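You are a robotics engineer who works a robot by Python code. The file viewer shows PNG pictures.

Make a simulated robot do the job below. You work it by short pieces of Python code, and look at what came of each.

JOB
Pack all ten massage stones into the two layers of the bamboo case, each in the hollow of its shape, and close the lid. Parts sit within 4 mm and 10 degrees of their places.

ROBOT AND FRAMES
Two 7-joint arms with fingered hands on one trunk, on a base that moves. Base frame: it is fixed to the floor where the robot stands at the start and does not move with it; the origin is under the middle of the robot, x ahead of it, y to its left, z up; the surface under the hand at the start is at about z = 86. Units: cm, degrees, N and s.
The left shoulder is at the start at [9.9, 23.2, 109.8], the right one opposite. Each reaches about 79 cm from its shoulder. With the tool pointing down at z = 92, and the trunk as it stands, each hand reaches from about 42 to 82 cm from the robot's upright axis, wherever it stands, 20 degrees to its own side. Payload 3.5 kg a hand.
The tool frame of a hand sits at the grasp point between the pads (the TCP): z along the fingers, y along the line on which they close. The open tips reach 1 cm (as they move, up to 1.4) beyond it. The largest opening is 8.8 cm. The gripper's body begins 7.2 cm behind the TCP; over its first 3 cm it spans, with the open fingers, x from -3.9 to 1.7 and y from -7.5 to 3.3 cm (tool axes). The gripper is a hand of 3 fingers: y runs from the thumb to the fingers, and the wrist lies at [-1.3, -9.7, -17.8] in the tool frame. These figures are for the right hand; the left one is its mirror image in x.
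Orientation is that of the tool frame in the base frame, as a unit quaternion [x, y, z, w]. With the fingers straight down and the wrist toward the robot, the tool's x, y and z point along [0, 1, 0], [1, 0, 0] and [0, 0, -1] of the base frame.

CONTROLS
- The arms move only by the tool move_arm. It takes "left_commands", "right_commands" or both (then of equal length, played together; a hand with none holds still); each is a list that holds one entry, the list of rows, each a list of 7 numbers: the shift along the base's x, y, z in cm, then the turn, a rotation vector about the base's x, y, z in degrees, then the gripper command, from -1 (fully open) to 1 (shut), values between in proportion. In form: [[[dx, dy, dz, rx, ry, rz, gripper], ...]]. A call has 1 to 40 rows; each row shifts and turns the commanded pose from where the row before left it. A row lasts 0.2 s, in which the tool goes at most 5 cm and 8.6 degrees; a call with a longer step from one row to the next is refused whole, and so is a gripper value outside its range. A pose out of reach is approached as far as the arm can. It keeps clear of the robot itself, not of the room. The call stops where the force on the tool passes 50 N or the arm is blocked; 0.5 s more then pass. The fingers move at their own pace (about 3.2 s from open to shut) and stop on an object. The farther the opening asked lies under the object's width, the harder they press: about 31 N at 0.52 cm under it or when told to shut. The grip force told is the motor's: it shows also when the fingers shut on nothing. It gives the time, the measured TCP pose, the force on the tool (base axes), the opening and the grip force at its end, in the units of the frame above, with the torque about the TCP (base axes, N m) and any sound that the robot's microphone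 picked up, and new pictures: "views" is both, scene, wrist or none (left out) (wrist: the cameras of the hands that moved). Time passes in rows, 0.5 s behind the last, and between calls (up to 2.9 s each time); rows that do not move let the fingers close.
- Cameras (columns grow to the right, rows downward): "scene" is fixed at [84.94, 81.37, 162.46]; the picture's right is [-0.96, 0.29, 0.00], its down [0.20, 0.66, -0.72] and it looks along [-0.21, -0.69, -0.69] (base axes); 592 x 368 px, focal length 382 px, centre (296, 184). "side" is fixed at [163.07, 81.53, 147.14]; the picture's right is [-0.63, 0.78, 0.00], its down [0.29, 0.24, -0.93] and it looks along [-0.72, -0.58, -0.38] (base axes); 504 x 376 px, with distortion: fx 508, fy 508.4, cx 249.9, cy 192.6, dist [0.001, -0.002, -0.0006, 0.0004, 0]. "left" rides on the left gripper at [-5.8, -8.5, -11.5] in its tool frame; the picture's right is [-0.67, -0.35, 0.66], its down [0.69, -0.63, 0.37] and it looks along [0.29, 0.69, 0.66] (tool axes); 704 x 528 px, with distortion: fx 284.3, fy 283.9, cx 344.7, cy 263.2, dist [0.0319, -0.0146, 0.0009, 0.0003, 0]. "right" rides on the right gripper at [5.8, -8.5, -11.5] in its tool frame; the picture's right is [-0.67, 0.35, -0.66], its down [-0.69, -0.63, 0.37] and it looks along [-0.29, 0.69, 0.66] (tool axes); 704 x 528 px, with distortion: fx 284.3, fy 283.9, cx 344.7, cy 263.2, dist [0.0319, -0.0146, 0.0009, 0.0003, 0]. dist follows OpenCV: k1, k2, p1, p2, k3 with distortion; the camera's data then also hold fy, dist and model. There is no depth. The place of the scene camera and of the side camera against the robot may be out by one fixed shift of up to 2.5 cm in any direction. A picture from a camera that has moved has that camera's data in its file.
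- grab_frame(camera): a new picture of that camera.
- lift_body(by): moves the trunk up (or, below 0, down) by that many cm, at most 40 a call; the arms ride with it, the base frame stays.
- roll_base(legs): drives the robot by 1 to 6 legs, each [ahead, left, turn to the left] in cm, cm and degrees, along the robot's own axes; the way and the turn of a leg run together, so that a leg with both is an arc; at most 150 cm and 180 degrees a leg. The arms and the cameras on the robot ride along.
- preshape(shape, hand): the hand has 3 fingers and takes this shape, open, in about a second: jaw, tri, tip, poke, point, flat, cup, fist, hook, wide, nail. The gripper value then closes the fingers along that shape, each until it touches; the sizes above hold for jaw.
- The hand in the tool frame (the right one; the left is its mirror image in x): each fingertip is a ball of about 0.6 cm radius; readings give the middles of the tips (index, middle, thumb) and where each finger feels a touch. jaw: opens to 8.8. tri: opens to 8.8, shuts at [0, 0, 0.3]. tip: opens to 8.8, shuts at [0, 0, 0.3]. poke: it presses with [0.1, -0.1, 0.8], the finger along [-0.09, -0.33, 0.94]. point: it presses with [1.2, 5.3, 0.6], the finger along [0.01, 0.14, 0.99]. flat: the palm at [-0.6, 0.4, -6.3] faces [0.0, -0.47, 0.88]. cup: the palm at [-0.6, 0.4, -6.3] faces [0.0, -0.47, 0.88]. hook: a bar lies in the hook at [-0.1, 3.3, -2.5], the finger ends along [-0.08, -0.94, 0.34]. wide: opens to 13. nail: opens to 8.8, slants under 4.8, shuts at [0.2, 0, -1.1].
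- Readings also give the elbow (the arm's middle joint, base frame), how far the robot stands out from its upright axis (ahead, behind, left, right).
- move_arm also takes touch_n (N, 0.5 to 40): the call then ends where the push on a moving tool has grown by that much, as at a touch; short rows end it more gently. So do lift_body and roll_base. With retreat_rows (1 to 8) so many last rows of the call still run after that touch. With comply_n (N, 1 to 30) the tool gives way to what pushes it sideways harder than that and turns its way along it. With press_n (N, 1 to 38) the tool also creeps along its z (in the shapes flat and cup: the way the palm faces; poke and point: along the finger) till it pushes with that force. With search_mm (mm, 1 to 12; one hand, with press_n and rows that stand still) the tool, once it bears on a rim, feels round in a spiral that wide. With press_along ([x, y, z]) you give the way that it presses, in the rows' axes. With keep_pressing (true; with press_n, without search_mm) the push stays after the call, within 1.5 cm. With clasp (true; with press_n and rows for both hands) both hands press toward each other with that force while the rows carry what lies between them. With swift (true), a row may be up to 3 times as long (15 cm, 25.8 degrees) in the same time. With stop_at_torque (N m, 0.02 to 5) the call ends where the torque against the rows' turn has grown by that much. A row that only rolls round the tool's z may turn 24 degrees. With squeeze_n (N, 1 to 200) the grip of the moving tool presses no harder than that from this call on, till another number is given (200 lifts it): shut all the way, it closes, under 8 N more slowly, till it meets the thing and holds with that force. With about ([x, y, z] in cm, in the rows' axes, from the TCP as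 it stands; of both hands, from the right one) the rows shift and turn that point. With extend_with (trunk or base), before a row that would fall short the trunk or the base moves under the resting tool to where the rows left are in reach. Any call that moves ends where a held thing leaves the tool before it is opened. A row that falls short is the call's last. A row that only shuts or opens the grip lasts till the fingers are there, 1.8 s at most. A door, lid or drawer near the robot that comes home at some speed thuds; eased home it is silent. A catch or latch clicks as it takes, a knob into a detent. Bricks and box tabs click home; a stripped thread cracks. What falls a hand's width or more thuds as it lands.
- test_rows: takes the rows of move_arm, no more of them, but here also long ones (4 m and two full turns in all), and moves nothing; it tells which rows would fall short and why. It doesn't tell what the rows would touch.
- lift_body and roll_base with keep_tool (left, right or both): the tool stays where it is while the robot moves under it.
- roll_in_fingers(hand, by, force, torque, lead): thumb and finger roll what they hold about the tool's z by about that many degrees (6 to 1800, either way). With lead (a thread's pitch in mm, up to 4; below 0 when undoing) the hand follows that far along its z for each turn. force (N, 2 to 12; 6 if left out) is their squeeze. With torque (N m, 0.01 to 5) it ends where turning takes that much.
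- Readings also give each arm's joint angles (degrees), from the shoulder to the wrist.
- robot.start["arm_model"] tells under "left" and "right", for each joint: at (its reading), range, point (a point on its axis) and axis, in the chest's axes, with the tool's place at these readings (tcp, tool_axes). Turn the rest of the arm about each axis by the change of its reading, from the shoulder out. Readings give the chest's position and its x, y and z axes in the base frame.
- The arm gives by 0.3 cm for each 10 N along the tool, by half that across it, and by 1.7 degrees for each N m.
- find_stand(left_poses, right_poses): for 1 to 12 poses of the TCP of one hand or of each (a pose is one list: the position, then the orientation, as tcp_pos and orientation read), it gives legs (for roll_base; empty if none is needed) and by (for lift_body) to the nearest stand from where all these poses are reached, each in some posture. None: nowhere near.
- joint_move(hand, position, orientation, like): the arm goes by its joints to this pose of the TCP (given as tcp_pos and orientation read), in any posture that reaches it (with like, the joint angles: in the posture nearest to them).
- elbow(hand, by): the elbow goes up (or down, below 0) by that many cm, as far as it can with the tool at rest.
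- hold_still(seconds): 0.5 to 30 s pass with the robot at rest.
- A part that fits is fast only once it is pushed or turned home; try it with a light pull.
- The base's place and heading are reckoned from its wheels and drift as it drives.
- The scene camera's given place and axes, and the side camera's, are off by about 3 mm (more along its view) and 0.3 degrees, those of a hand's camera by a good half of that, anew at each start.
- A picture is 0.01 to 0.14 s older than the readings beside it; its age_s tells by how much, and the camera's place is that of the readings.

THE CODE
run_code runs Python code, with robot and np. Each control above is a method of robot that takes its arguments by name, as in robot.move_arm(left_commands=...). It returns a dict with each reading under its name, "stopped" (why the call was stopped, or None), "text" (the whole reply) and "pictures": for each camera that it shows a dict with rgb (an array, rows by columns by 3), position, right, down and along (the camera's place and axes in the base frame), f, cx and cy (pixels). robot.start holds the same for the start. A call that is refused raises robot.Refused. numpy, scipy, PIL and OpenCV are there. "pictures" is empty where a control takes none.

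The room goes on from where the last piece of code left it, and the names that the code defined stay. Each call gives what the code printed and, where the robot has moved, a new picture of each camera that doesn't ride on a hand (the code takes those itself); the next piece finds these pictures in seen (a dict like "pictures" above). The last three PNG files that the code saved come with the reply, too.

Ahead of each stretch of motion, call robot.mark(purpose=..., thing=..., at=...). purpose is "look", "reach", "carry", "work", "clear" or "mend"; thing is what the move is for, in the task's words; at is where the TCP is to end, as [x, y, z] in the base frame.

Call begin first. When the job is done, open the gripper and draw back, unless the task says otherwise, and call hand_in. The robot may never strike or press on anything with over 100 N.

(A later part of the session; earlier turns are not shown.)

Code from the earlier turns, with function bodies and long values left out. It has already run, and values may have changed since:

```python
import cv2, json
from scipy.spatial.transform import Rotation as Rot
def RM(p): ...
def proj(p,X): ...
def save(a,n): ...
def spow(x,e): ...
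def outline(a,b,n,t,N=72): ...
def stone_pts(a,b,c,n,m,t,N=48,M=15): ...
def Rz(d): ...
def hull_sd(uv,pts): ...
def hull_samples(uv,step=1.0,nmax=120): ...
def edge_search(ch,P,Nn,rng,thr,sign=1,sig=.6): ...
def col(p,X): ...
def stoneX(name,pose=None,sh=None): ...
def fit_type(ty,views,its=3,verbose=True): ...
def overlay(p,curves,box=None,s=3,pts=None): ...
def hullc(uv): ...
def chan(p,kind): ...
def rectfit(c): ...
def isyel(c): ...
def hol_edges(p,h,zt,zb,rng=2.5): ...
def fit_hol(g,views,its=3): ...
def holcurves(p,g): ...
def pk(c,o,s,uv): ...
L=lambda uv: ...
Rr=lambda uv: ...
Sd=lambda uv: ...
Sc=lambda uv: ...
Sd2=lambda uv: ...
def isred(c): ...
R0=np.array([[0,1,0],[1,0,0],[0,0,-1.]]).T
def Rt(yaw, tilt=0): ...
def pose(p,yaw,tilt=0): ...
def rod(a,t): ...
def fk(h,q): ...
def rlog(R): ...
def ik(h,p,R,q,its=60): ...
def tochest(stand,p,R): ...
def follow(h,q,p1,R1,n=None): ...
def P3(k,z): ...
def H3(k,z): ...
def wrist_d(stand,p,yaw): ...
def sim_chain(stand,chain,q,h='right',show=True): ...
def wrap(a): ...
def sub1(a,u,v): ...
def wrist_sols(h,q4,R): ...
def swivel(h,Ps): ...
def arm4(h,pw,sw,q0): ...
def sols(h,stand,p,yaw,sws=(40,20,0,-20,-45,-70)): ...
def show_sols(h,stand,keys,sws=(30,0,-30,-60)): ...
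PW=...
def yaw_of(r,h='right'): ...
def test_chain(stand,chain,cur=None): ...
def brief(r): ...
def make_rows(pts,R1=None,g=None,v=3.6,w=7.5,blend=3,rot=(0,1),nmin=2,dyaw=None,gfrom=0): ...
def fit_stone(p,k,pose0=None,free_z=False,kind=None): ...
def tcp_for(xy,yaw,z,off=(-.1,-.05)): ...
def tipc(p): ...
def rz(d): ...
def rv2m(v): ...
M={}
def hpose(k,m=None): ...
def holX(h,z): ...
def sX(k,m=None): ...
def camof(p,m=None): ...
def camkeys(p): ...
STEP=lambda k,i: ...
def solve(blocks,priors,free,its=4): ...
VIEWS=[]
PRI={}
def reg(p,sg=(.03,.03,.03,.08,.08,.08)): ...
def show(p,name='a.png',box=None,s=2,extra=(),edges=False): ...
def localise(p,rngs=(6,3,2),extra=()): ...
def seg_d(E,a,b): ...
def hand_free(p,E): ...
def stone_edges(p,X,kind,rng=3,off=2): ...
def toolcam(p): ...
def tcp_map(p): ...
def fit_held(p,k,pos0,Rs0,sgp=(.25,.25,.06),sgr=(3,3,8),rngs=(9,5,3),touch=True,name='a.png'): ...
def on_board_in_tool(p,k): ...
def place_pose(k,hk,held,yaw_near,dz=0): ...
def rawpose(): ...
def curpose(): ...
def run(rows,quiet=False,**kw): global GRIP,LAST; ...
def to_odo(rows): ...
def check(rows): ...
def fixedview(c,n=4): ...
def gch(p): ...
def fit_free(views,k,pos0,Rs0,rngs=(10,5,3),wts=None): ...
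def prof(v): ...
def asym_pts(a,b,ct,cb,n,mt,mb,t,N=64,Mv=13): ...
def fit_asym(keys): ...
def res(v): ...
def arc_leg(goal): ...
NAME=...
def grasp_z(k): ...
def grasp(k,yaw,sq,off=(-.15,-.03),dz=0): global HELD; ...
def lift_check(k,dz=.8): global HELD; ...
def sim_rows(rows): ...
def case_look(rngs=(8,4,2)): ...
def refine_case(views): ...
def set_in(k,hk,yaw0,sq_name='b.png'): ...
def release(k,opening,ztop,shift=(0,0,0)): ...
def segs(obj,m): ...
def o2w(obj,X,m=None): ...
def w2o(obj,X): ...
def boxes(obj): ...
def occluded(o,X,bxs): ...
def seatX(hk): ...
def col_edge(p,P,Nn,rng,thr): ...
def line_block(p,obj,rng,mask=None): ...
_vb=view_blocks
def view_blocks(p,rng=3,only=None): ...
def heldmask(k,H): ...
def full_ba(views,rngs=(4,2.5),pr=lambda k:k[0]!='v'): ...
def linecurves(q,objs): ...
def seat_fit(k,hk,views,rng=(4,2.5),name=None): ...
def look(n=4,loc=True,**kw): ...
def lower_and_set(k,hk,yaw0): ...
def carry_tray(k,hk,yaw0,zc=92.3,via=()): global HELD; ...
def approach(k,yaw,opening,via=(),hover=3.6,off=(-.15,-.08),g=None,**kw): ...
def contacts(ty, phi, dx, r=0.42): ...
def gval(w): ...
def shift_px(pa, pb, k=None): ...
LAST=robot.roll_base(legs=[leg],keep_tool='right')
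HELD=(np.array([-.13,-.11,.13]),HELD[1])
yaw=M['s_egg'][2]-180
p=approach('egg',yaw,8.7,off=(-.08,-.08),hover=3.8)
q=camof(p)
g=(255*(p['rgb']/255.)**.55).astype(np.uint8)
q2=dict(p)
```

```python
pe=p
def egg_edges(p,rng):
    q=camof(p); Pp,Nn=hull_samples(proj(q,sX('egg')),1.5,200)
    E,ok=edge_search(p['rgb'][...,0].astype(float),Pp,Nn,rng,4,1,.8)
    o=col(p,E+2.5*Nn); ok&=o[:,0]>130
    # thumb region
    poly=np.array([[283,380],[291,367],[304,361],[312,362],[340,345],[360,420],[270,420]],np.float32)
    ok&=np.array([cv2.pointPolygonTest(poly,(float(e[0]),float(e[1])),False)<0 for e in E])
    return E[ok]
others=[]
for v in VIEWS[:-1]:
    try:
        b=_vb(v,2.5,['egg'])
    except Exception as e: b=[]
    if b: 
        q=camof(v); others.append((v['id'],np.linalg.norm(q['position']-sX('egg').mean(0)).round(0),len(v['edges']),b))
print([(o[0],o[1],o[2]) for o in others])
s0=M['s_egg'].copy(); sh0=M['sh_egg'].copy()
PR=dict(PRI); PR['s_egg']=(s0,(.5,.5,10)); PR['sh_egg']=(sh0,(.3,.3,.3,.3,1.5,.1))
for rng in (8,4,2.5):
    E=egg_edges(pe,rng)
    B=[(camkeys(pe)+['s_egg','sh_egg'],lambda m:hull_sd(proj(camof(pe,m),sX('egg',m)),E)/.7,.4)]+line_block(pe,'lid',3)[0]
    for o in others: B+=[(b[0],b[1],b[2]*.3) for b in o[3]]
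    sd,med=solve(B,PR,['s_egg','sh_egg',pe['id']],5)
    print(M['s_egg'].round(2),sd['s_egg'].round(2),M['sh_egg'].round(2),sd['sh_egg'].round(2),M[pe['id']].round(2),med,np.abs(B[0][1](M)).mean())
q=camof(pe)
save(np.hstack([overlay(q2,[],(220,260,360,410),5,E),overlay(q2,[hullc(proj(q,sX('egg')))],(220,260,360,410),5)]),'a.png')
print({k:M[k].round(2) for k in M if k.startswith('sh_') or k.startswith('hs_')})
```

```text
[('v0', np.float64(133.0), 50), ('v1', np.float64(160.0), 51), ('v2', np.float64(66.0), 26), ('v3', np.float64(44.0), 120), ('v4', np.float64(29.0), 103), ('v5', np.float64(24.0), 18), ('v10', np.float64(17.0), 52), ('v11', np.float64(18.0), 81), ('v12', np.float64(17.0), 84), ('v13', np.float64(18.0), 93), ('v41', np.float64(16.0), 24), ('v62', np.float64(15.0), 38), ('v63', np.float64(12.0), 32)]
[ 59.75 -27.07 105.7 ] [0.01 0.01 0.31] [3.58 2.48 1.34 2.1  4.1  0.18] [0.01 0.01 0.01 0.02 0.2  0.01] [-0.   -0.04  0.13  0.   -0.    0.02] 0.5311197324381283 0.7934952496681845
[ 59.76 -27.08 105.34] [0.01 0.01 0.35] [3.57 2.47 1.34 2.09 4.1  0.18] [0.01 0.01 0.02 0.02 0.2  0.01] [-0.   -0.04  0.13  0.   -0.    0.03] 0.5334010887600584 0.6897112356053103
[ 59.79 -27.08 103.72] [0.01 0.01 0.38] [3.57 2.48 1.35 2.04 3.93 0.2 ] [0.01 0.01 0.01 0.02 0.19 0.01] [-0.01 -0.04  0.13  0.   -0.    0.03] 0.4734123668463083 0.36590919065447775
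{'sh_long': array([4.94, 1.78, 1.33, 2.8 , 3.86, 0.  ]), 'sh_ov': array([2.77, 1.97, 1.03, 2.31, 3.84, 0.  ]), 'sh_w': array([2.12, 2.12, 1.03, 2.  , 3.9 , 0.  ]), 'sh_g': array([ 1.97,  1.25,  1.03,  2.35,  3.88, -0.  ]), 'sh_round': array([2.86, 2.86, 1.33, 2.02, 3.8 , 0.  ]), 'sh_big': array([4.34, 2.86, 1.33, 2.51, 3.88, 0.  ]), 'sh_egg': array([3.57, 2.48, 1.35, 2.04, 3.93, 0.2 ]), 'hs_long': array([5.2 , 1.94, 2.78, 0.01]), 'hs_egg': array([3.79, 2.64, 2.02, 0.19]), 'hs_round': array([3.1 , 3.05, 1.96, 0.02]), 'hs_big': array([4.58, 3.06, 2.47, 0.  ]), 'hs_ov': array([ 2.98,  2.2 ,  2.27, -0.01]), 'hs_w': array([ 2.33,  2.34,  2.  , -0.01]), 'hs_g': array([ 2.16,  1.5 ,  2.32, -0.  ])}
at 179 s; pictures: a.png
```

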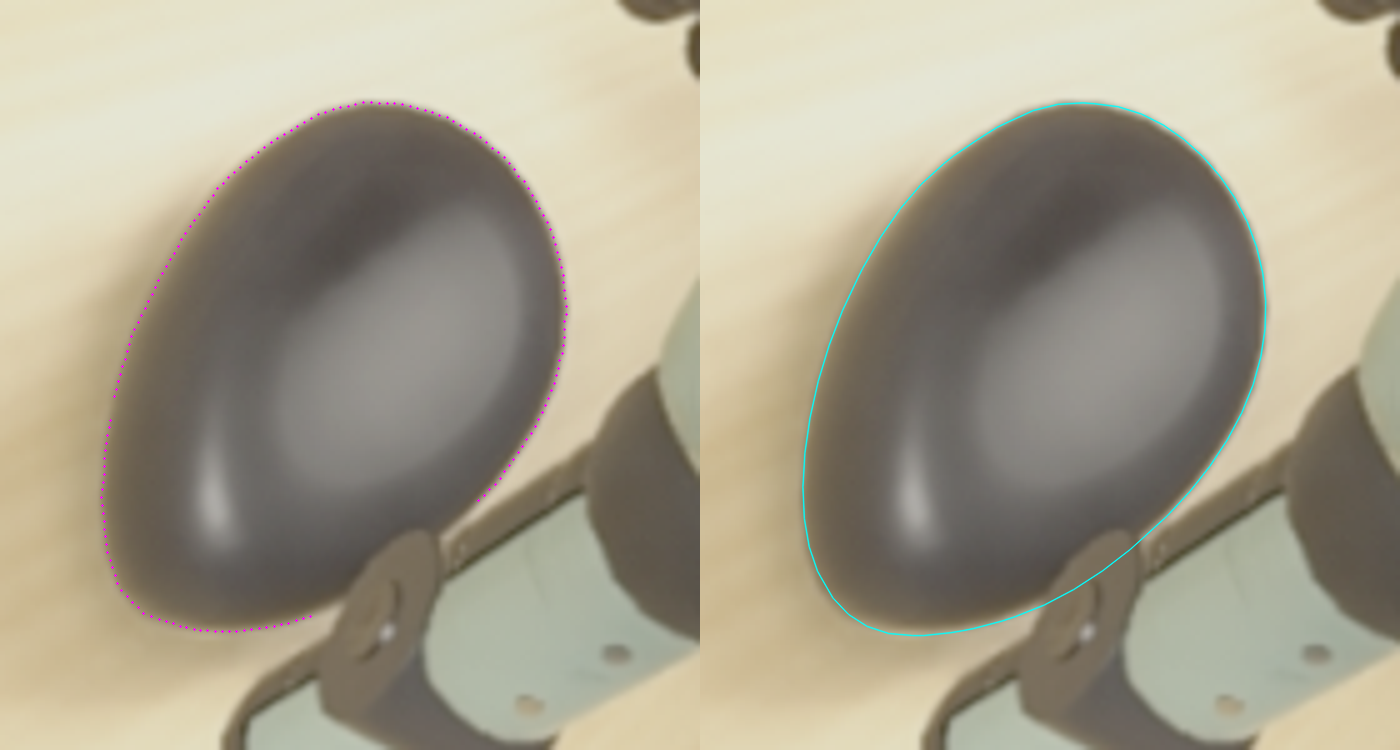

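```python
ids=[o[0] for o in others]
for it in range(4):
    E=egg_edges(pe,2.5)
    B=[(camkeys(pe)+['s_egg','sh_egg'],lambda m:hull_sd(proj(camof(pe,m),sX('egg',m)),E)/.7,.4)]+line_block(pe,'lid',3)[0]; n0=len(B)
    for v in VIEWS[:-1]:
        if v['id'] in ids: B+=[(b[0],b[1],b[2]*.3) for b in _vb(v,2.5,['egg'])]
    sd,med=solve(B,PR,['s_egg','sh_egg',pe['id']],5)
    print(M['s_egg'].round(2),sd['s_egg'].round(2),M['sh_egg'].round(2),M[pe['id']].round(2),round(med,2),np.abs(B[0][1](M)).mean().round(2),[np.abs(b[1](M)).mean().round(1) for b in B[n0:]])
print(on_board_in_tool(pe,'egg')[0], Rot.from_matrix(R0@on_board_in_tool(pe,'egg')[1]).as_euler('ZYX',degrees=True))
sv=(M['s_egg'].copy(),M['sh_egg'].copy(),M[pe['id']].copy())
# only this view
PR2=dict(PR); PR2['sh_egg']=(np.array([3.57,2.46,1.33,2.02,3.87,.19]),(.03,.03,.02,.03,.1,.02))
sd,med=solve(B[:n0],PR2,['s_egg','sh_egg',pe['id']],12)
print('alone',M['s_egg'].round(2),sd['s_egg'].round(2),M['sh_egg'].round(2),M[pe['id']].round(2),round(med,2),np.abs(B[0][1](M)).mean().round(2))
print(on_board_in_tool(pe,'egg')[0], Rot.from_matrix(R0@on_board_in_tool(pe,'egg')[1]).as_euler('ZYX',degrees=True))
q=camof(pe)
save(np.hstack([overlay(q2,[],(220,260,360,410),5,E),overlay(q2,[hullc(proj(q,sX('egg')))],(220,260,360,410),5)]),'a.png')
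print(curpose()[0],tcp_map(pe)[0])
```

```text
[ 59.8  -27.06 102.38] [0.   0.01 0.28] [3.59 2.49 1.38 2.01 3.47 0.21] [-0.   -0.04  0.11  0.    0.    0.03] 0.33 0.28 [np.float64(0.4), np.float64(0.5), np.float64(0.4), np.float64(1.3), np.float64(1.3), np.float64(0.5), np.float64(1.4), np.float64(1.3), np.float64(1.1), np.float64(0.5), np.float64(0.4), np.float64(0.5)]
[ 59.81 -27.05 102.14] [0.   0.01 0.27] [3.61 2.49 1.39 2.01 3.33 0.22] [-0.   -0.04  0.11 -0.    0.    0.02] 0.33 0.26 [np.float64(0.4), np.float64(0.5), np.float64(0.5), np.float64(0.7), np.float64(1.0), np.float64(0.5), np.float64(0.5), np.float64(0.6), np.float64(0.8), np.float64(0.4), np.float64(0.4), np.float64(0.5)]
[ 59.81 -27.05 102.14] [0.   0.01 0.27] [3.61 2.49 1.39 2.01 3.33 0.22] [-0.   -0.04  0.11 -0.    0.    0.02] 0.34 0.26 [np.float64(0.4), np.float64(0.5), np.float64(0.5), np.float64(0.6), np.float64(0.9), np.float64(0.5), np.float64(0.5), np.float64(0.5), np.float64(0.7), np.float64(0.4), np.float64(0.4), np.float64(0.5)]
[ 59.81 -27.05 102.14] [0.   0.01 0.27] [3.61 2.49 1.39 2.01 3.33 0.22] [-0.   -0.04  0.11 -0.    0.    0.02] 0.34 0.26 [np.float64(0.4), np.float64(0.5), np.float64(0.5), np.float64(0.6), np.float64(1.0), np.float64(0.5), np.float64(0.5), np.float64(0.5), np.float64(0.7), np.float64(0.4), np.float64(0.4), np.float64(0.5)]
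[0.03 0.11 4.13] [175.66  -0.13   0.03]
alone [ 59.84 -27.05 102.46] [0.05 0.04 0.45] [3.57 2.46 1.33 2.03 3.85 0.21] [ 0.03 -0.05  0.03 -0.01 -0.   -0.01] 0.21 0.29
[0.04 0.09 4.11] [176.01  -0.14   0.03]
[ 59.77 -26.96  92.61] [ 59.77 -26.96  92.61]
at 179 s; pictures: a.png
```

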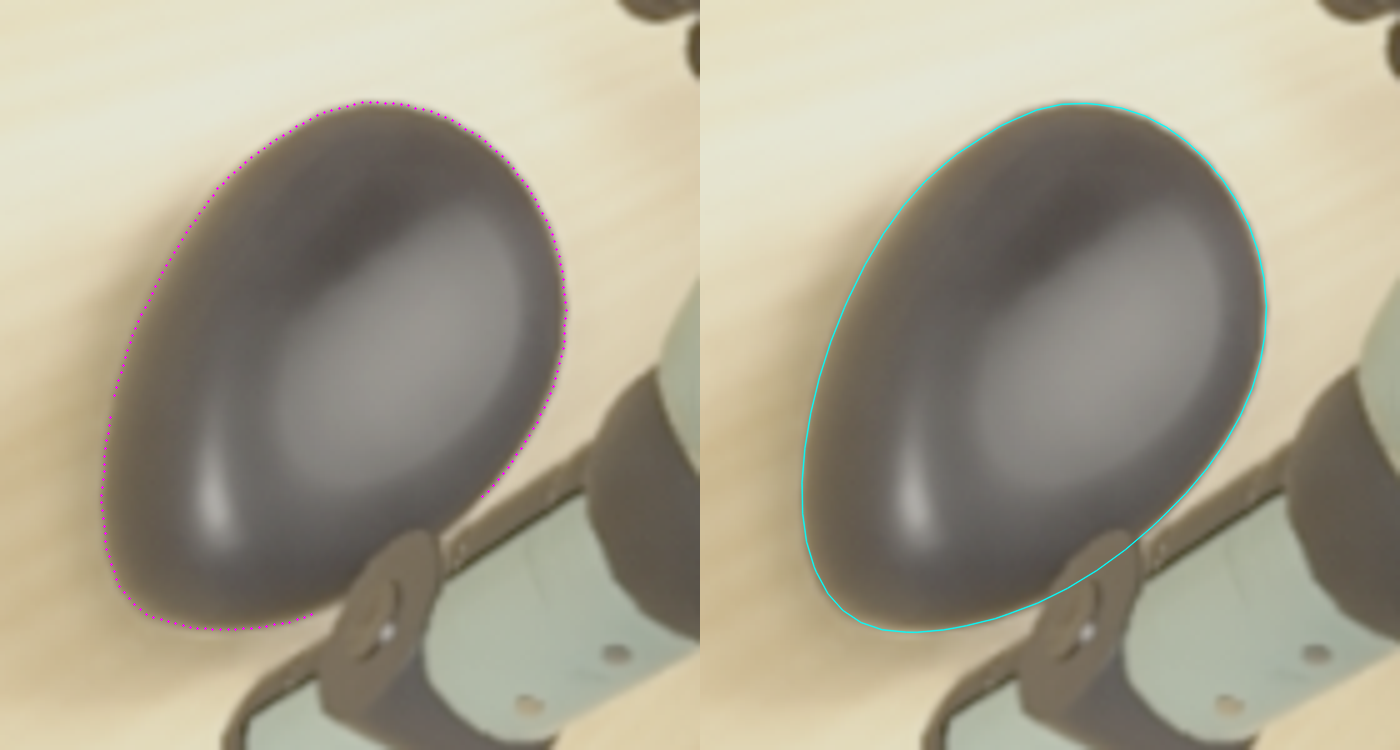

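```python
M['s_egg'][2]=102.3; M['sh_egg']=np.array([3.58,2.47,1.34,2.02,3.8,.21])
yaw=M['s_egg'][2]-180
p=grasp('egg',yaw,8,off=(-.08,-.1),dz=-.02); HK='egg'
print(LAST.get('right_touch'))
```

```text
t 182.0 stop None | tcp [60.03, -27.19, 88.75] yaw -77.9 F [0.1, 0.2, 0.2] T [-0.03, -0.03, -0.03] w 7.07 gf 8.3
   tips [[0.51, 3.59, 0.4], [-0.95, 3.59, 0.42], [0.12, -4.38, 0.29]] q [0.2, 133.5, -51.7, 93.8, 101.2, -27.8, 98.2] elbow [40.91, -3.36, 126.08]
    {'right_touch': [[0.37, 3.18, 0.43], [-0.76, 3.1, 0.4], [-0.01, -3.88, -0.36]], "right joints allow a turn about the tool's z of": [80.0, -20.0]}
loc v68 [ 0.07  0.1  -0.    0.   -0.   -0.02] +- [0.04 0.02 0.08 0.12 0.12 0.11] n 1 med 0.38 {}
   tcp by sight [ 59.97 -27.14  88.64] rot [-77.6   0.   -0.1]
held egg pos [-0.05 -0.33  0.12] change [ 0.05 -0.21 -0.02  0.24 -0.11 -2.51] +- [0.03 0.04 0.06 0.96 0.98 1.45] n 46 med 0.07 euler in level tool [-177.6   -0.2   -0. ]
[[0.37, 3.18, 0.43], [-0.76, 3.1, 0.4], [-0.01, -3.88, -0.36]]
at 182 s; pictures: scene, side, a.png
```

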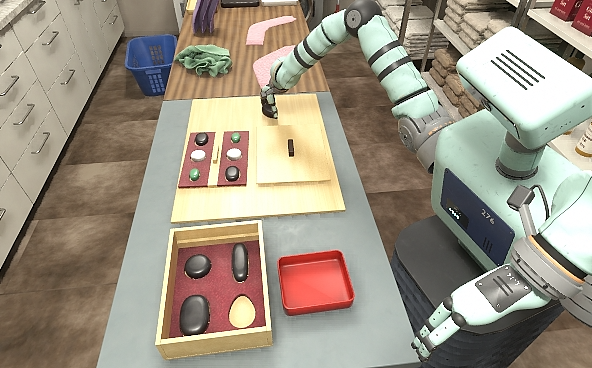

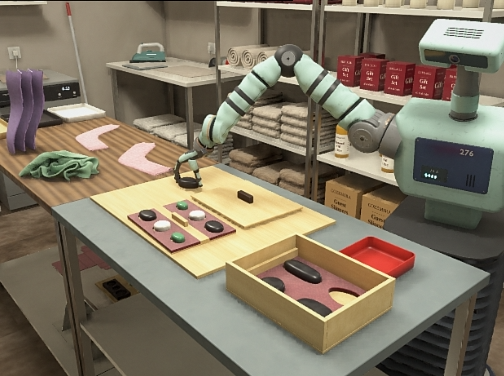

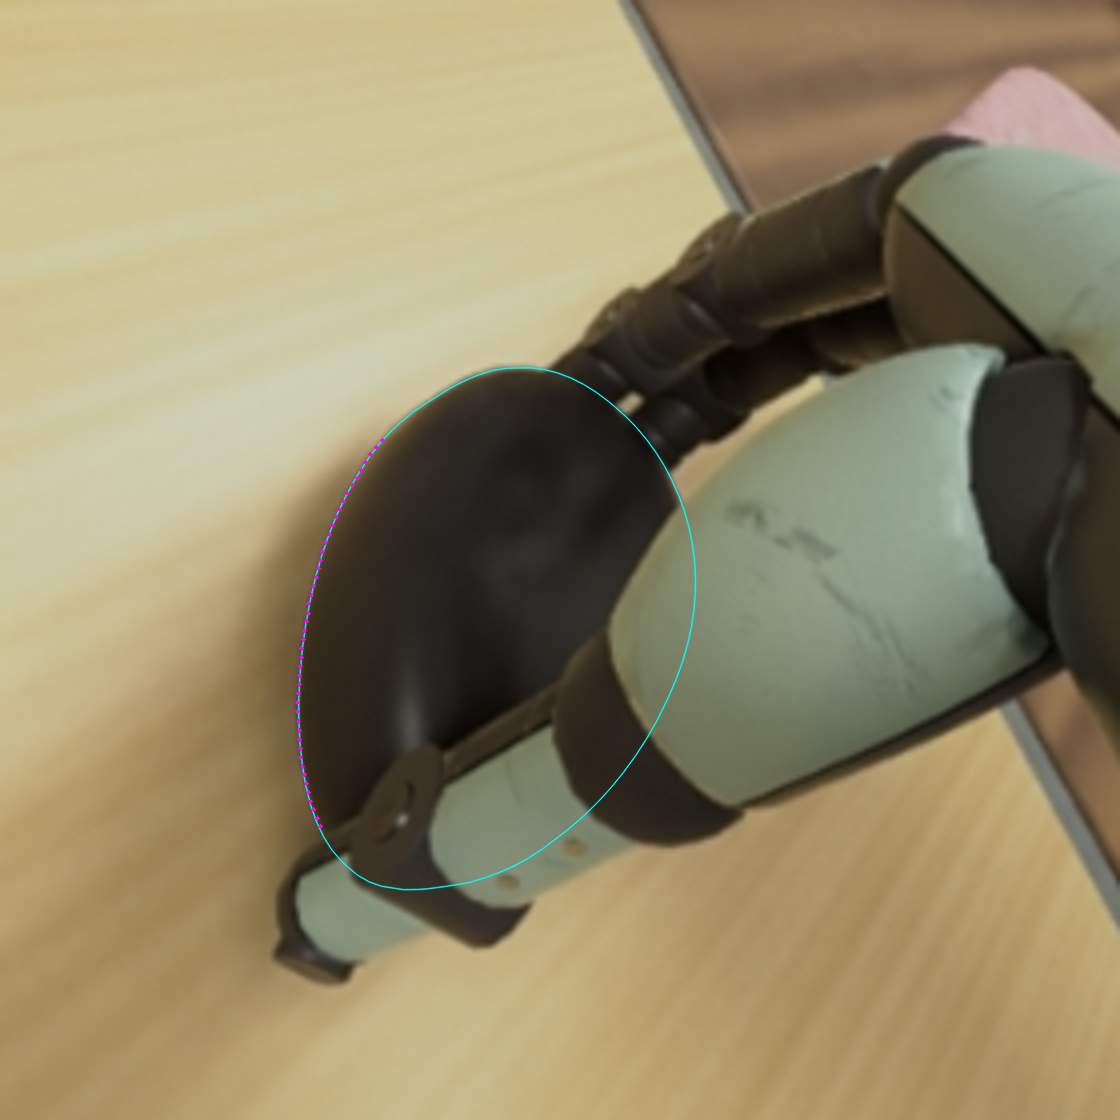

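```python
tp,yawp=place_pose('egg','egg',HELD,80); print(tp,yawp)
robot.mark(purpose="carry",thing=NAME['egg'],at=list(map(float,tp)))
H=lift_check('egg',.9); print(LAST.get('right_touch'))
try: print(shift_px(PW[-2],PW[-1]))
except Exception as e: print(e)
```

```text
[83.77 41.92 88.44] 77.85429315358718
t 183.0 stop None | tcp [59.94, -27.38, 89.61] yaw -77.9 F [-0.7, -0.4, -1.3] T [0.0, 0.01, -0.03] w 7.06 gf 7.8
   tips [[0.51, 3.59, 0.4], [-0.95, 3.59, 0.42], [0.12, -4.38, 0.29]] q [1.9, 134.4, -52.9, 93.7, 104.1, -28.2, 95.4] elbow [40.88, -3.15, 126.44]
    {'right_mean force': [0.24, -0.05, -1.15], 'right_touch': [[0.42, 3.25, 0.31], [-0.75, 3.05, 0.38], [-0.08, -3.83, -0.33]], "right joints allow a turn about the tool's z of": [80.0, -20.0]}
loc v69 [ 0.03  0.01  0.    0.   -0.    0.02] +- [0.04 0.02 0.08 0.12 0.12 0.11] n 1 med 0.43 {}
   tcp by sight [ 59.95 -27.35  89.63] rot [-77.6   0.   -0.1]
held egg pos [-0.05 -0.32  0.1 ] change [ 0.01  0.01 -0.02 -0.65 -0.28  0.12] +- [0.03 0.03 0.07 2.02 2.62 1.21] n 44 med 0.09 euler in level tool [-177.7    0.4    0.3]
[[0.42, 3.25, 0.31], [-0.75, 3.05, 0.38], [-0.08, -3.83, -0.33]]
outline shift px [-0.02  0.21] 67
None
at 183 s; pictures: scene, side, b.png, c.png
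```

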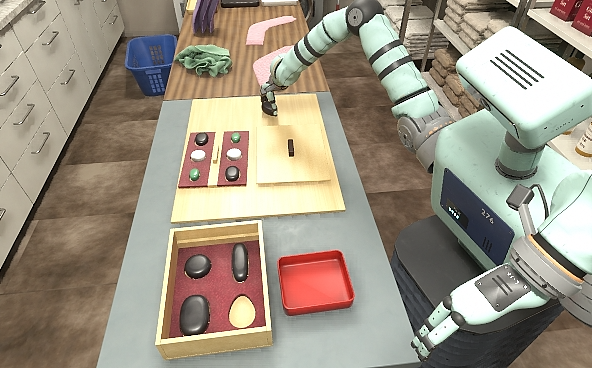

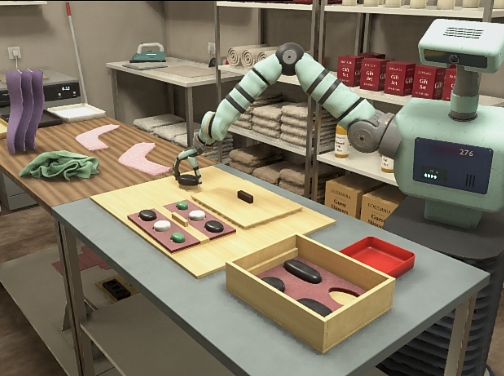

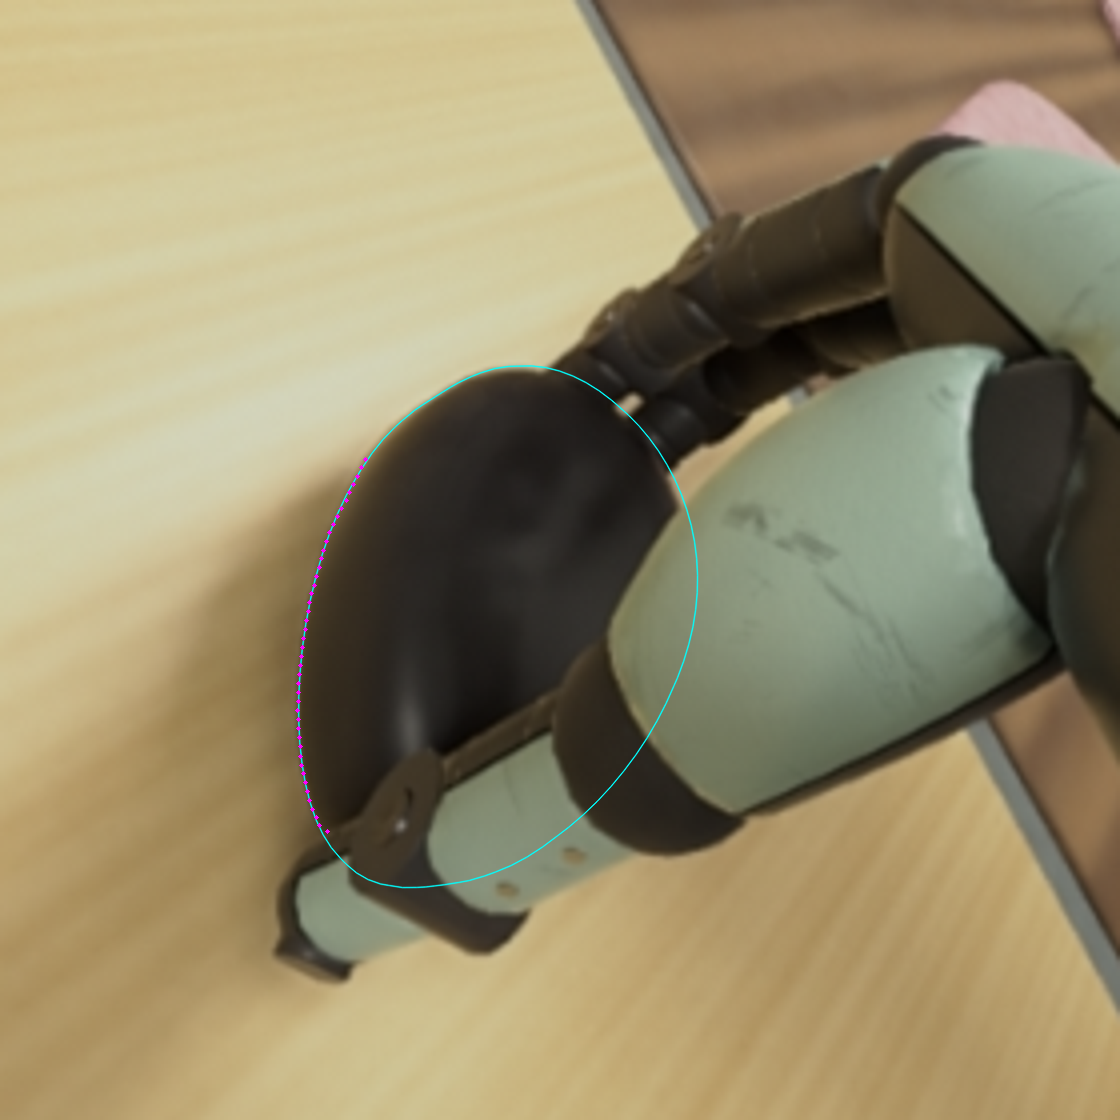

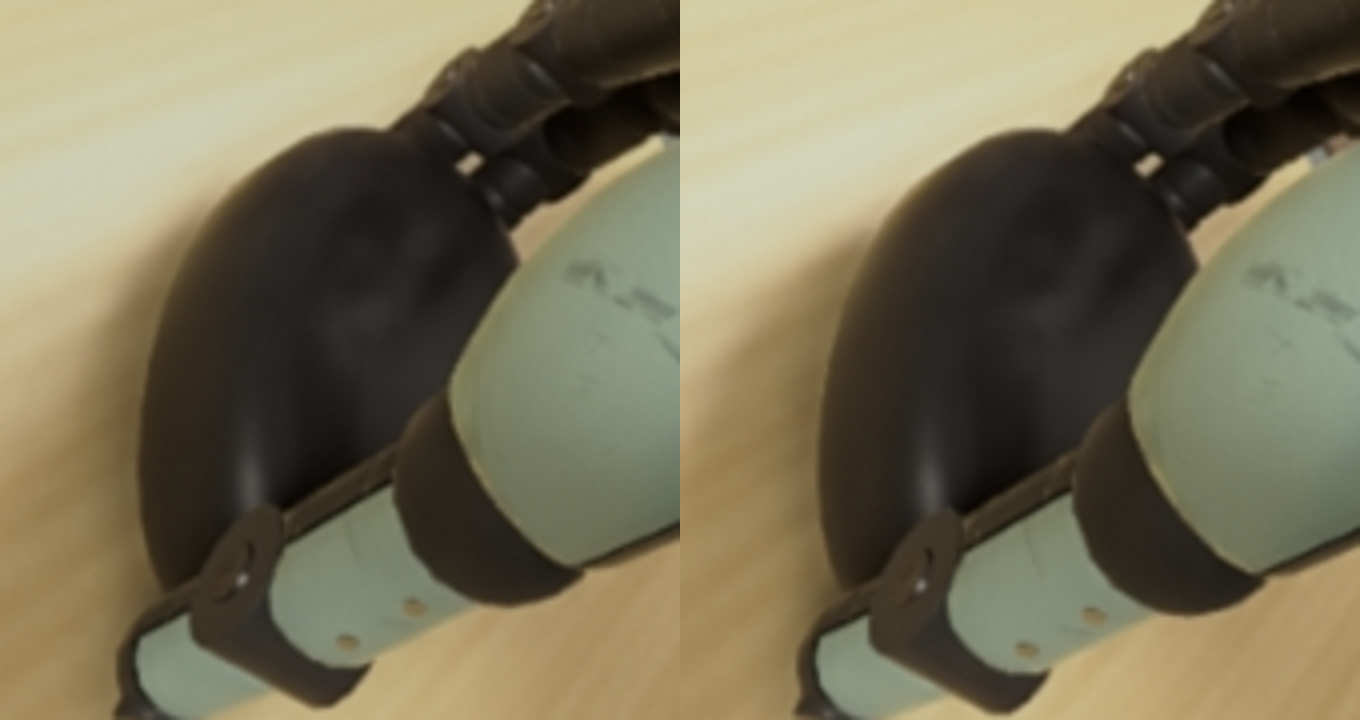

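```python
HELD=(np.array([-.05,-.33,.16]),HELD[1]); plift=PW[-1]
tp,yawp=place_pose('egg','egg',HELD,80); c,_=curpose()
ok=None
for mid in ([74.5,13],[78,12],[82,10]):
    pts=[c+[.3,.8,3.2],[mid[0],mid[1],96.3],[tp[0],tp[1],96.3],[tp[0],tp[1],93.8]]
    rows=make_rows(pts,Rt(yawp),v=3.2,w=6.5,blend=[3,10,2.5],rot=(.02,.9))
    try:
        check(rows+[[0,0,-2.7,0,0,0,1]]*2); ok=mid; break
    except AssertionError as e: print(mid,len(rows),e)
print(ok,len(rows),np.sum(rows,0).round(1))
if ok:
    run(rows); assert LAST['stopped'] is None
    p=look(); show(p,'c.png',edges=True); shift_px(plift,p)
    H=fit_held(p,'egg',*HELD,sgp=(.1,.1,.06),sgr=(2,2,3),rngs=(6,3),name='a.png')
```

```text
[74.5, 13] 31 [ 23.8  69.3   4.2   0.2  -0.1 155.5  31. ]
t 190.2 stop None | tcp [84.21, 41.78, 93.58] yaw 77.3 F [-0.3, 1.0, -1.6] T [-0.03, -0.02, -0.01] w 6.75 gf 7.8
   tips [[0.58, 3.5, 0.42], [-0.89, 3.42, 0.28], [0.12, -4.38, 0.29]] q [81.7, 42.9, -45.1, 79.6, 115.4, -86.5, 0.7] elbow [64.16, 11.66, 103.87]
    {'right_touch': [[0.39, 3.19, 0.42], [-0.8, 3.1, 0.37], [-0.09, -3.86, -0.22]], "right joints allow a turn about the tool's z of": [160.0, -60.0]}
loc v70 [-0.13  0.16 -0.03  0.02 -0.05 -0.07] +- [0.01 0.03 0.03 0.11 0.09 0.1 ] n 2 med 0.4 {}
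   tcp by sight [83.75 42.03 93.73] rot [77.6 -0.5  0.2]
outline shift px [0.25 0.29] 46
held egg pos [-0.1  -0.33  0.18] change [-0.05 -0.    0.02  1.2   0.03  0.47] +- [0.02 0.03 0.05 1.23 1.66 1.42] n 59 med 0.13 euler in level tool [-178.1   -1.4   -0.1]
at 190 s; pictures: scene, side, c.png, a.png
```

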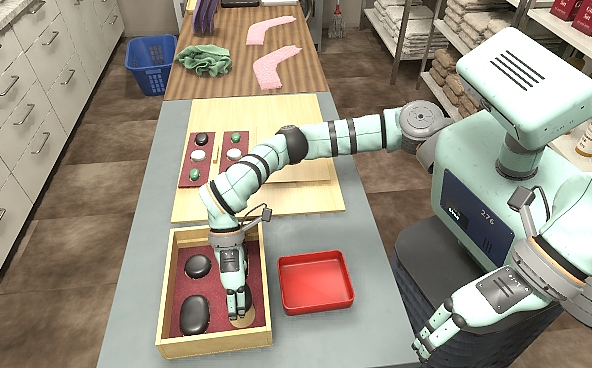

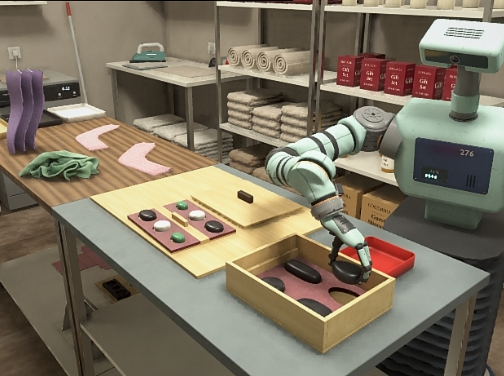

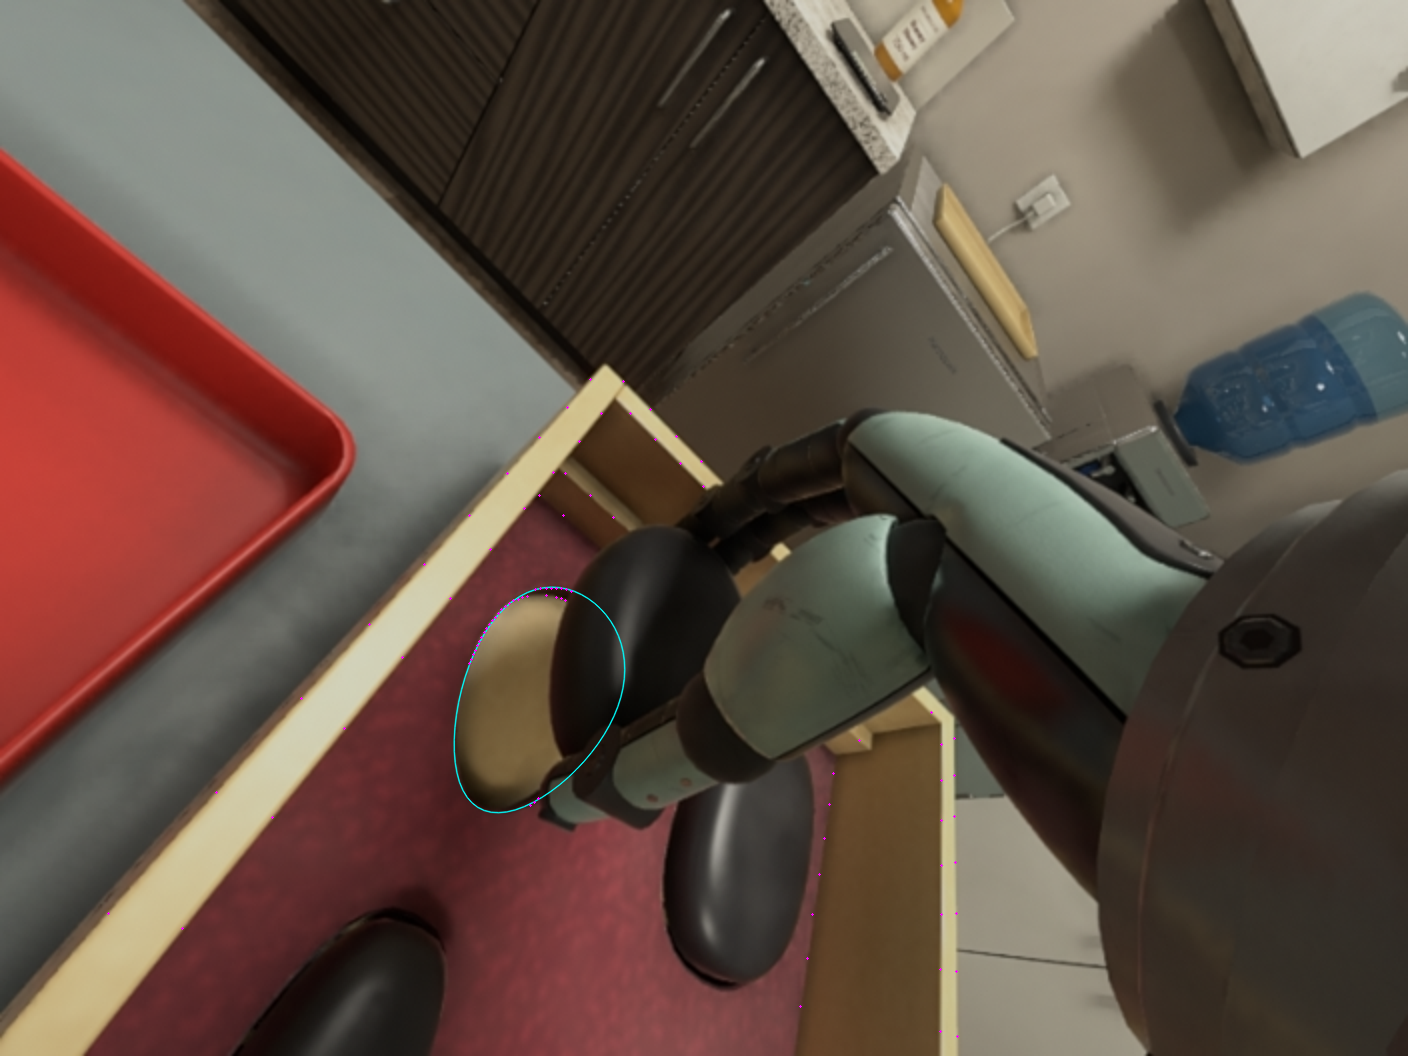

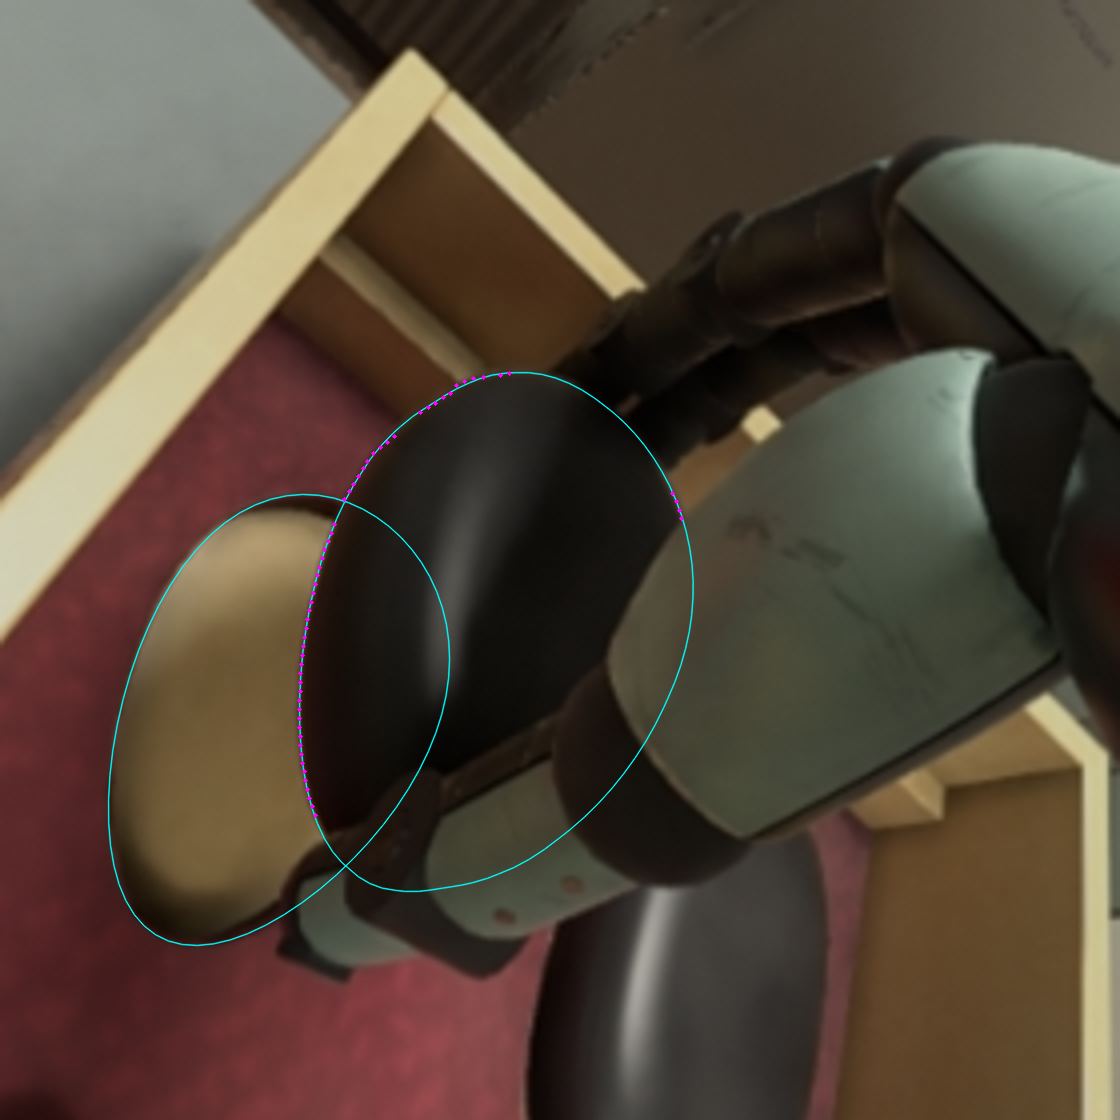

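```python
HELD=H
d=lower_and_set('egg','egg',80)
```

```text
t 191.6 stop None | tcp [84.09, 41.63, 89.93] yaw 78.3 F [-0.1, -0.4, -2.5] T [0.0, -0.01, -0.02] w 6.73 gf 8.3
   tips [[0.58, 3.5, 0.42], [-0.89, 3.42, 0.28], [0.12, -4.38, 0.29]] q [78.1, 41.4, -45.6, 78.8, 112.7, -84.3, -3.1] elbow [63.39, 11.78, 101.91]
    {'right_touch': [[0.44, 3.2, 0.39], [-0.83, 3.08, 0.3], [-0.08, -3.88, -0.26]], "right joints allow a turn about the tool's z of": [130.0, -60.0]}
loc v71 [-0.05  0.09 -0.09  0.06  0.11  0.04] +- [0.02 0.05 0.03 0.11 0.09 0.09] n 1 med 0.83 {}
   tcp by sight [83.77 41.87 89.94] rot [78.8  0.1  0.4]
err [ 0.05 -0.07  1.44]
t 193.6 stop stopped in row 7 (right hand): the force on the tool changed by as much as was asked; the commanded pose now lies on the row's line, as far along as the tool got | tcp [84.06, 41.82, 88.87] yaw 77.8 F [0.0, -0.3, -0.4] T [0.03, 0.01, -0.01] w 6.71 gf 7.6
   tips [[0.58, 3.5, 0.42], [-0.89, 3.42, 0.28], [0.12, -4.38, 0.29]] q [76.9, 41.1, -45.9, 79.4, 110.6, -82.7, -3.3] elbow [63.23, 11.6, 101.2]
    {'right_touch': [[0.44, 3.15, 0.44], [-0.82, 3.18, 0.34], [-0.11, -3.83, -0.15]], "right joints allow a turn about the tool's z of": [130.0, -60.0], 'stopped in row 7 (right hand)': "the force on the tool changed by as much as was asked; the commanded pose now lies on the row's line, as far along as the tool got"}
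loc v72 [-0.03 -0.   -0.04  0.01  0.04  0.01] +- [0.02 0.06 0.03 0.12 0.1  0.1 ] n 1 med 0.61 {}
   tcp by sight [83.75 41.99 88.79] rot [78.2  0.1 -0.1]
stone minus seat [0.03 0.05 0.29] tcp over felt 0.85
at 194 s; pictures: scene, side, a.png, b.png
```

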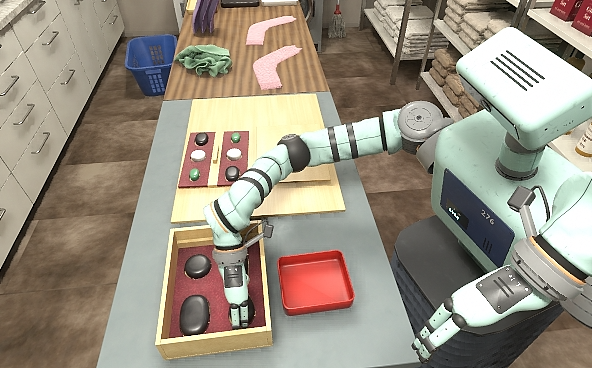

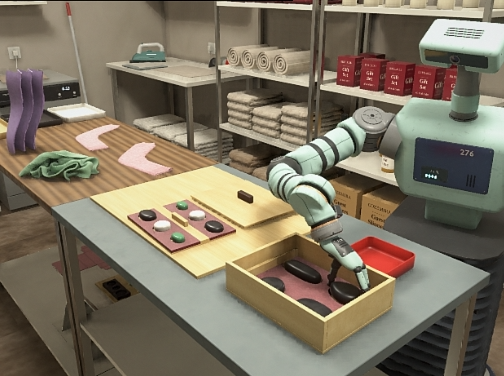

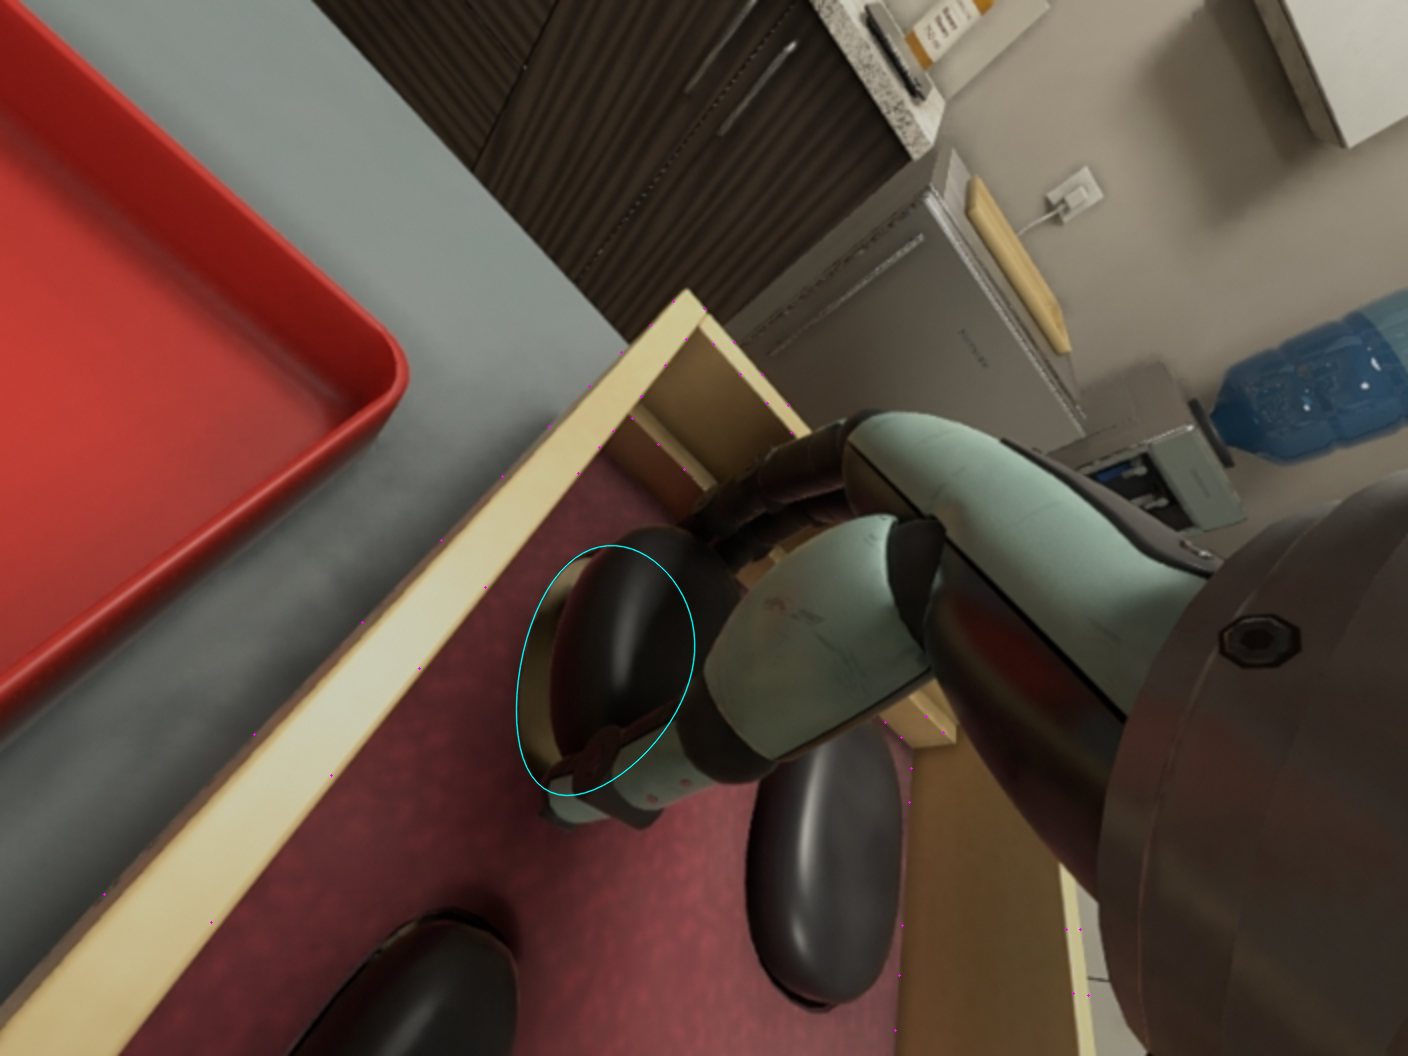

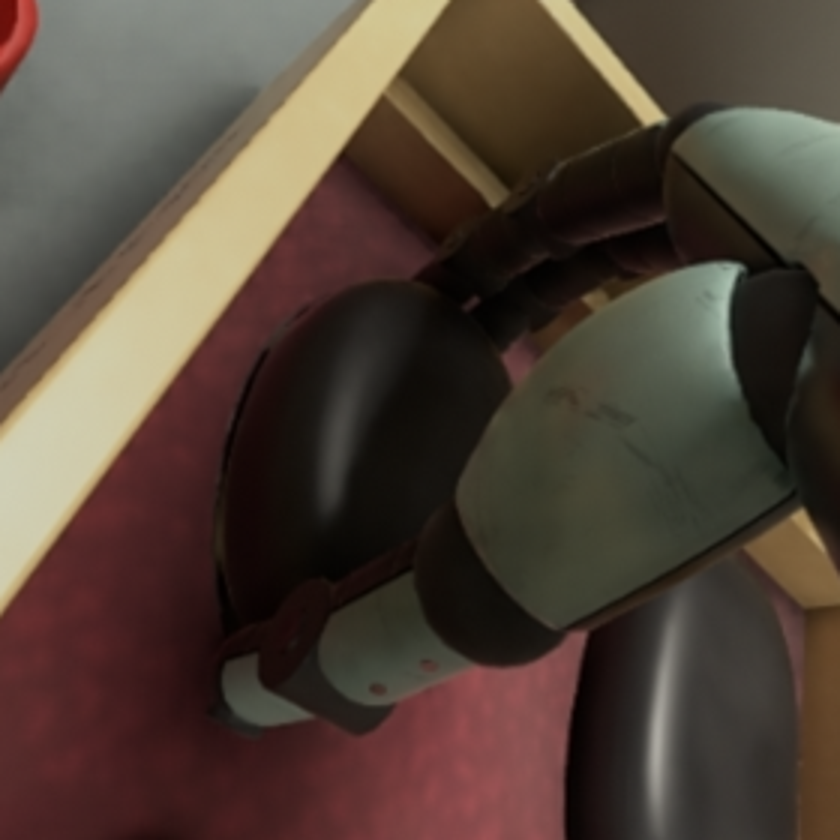

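```python
HK=None
p=release('egg',7.8,95.5); pe2=p
sc=fixedview('scene')
seat_fit('egg','egg',[camof(p)],name='b.png'); show(p,'c.png',edges=True)
```

```text
t 196.5 stop None | tcp [84.02, 41.94, 95.5] yaw 77.8 F [-0.3, 0.7, 0.0] T [0.02, 0.01, -0.02] w 7.74 gf 0.1
   tips [[0.5, 4.55, 0.43], [-1.01, 4.51, 0.39], [0.0, -4.44, 0.18]] q [84.1, 43.3, -45.3, 79.2, 117.5, -88.8, 2.0] elbow [64.11, 11.85, 105.09]
    {"right joints allow a turn about the tool's z of": [160.0, -60.0]}
loc v73 [-0.01  0.06  0.03  0.03  0.01 -0.03] +- [0.02 0.04 0.03 0.11 0.1  0.08] n 1 med 0.34 {}
   tcp by sight [83.56 42.02 95.56] rot [78.2  0.2 -0.1]
seat egg off (x,y,yaw) [-0.1  -0.04 -0.66] [48] med 0.06
at 196 s; pictures: scene, side, b.png, c.png
```

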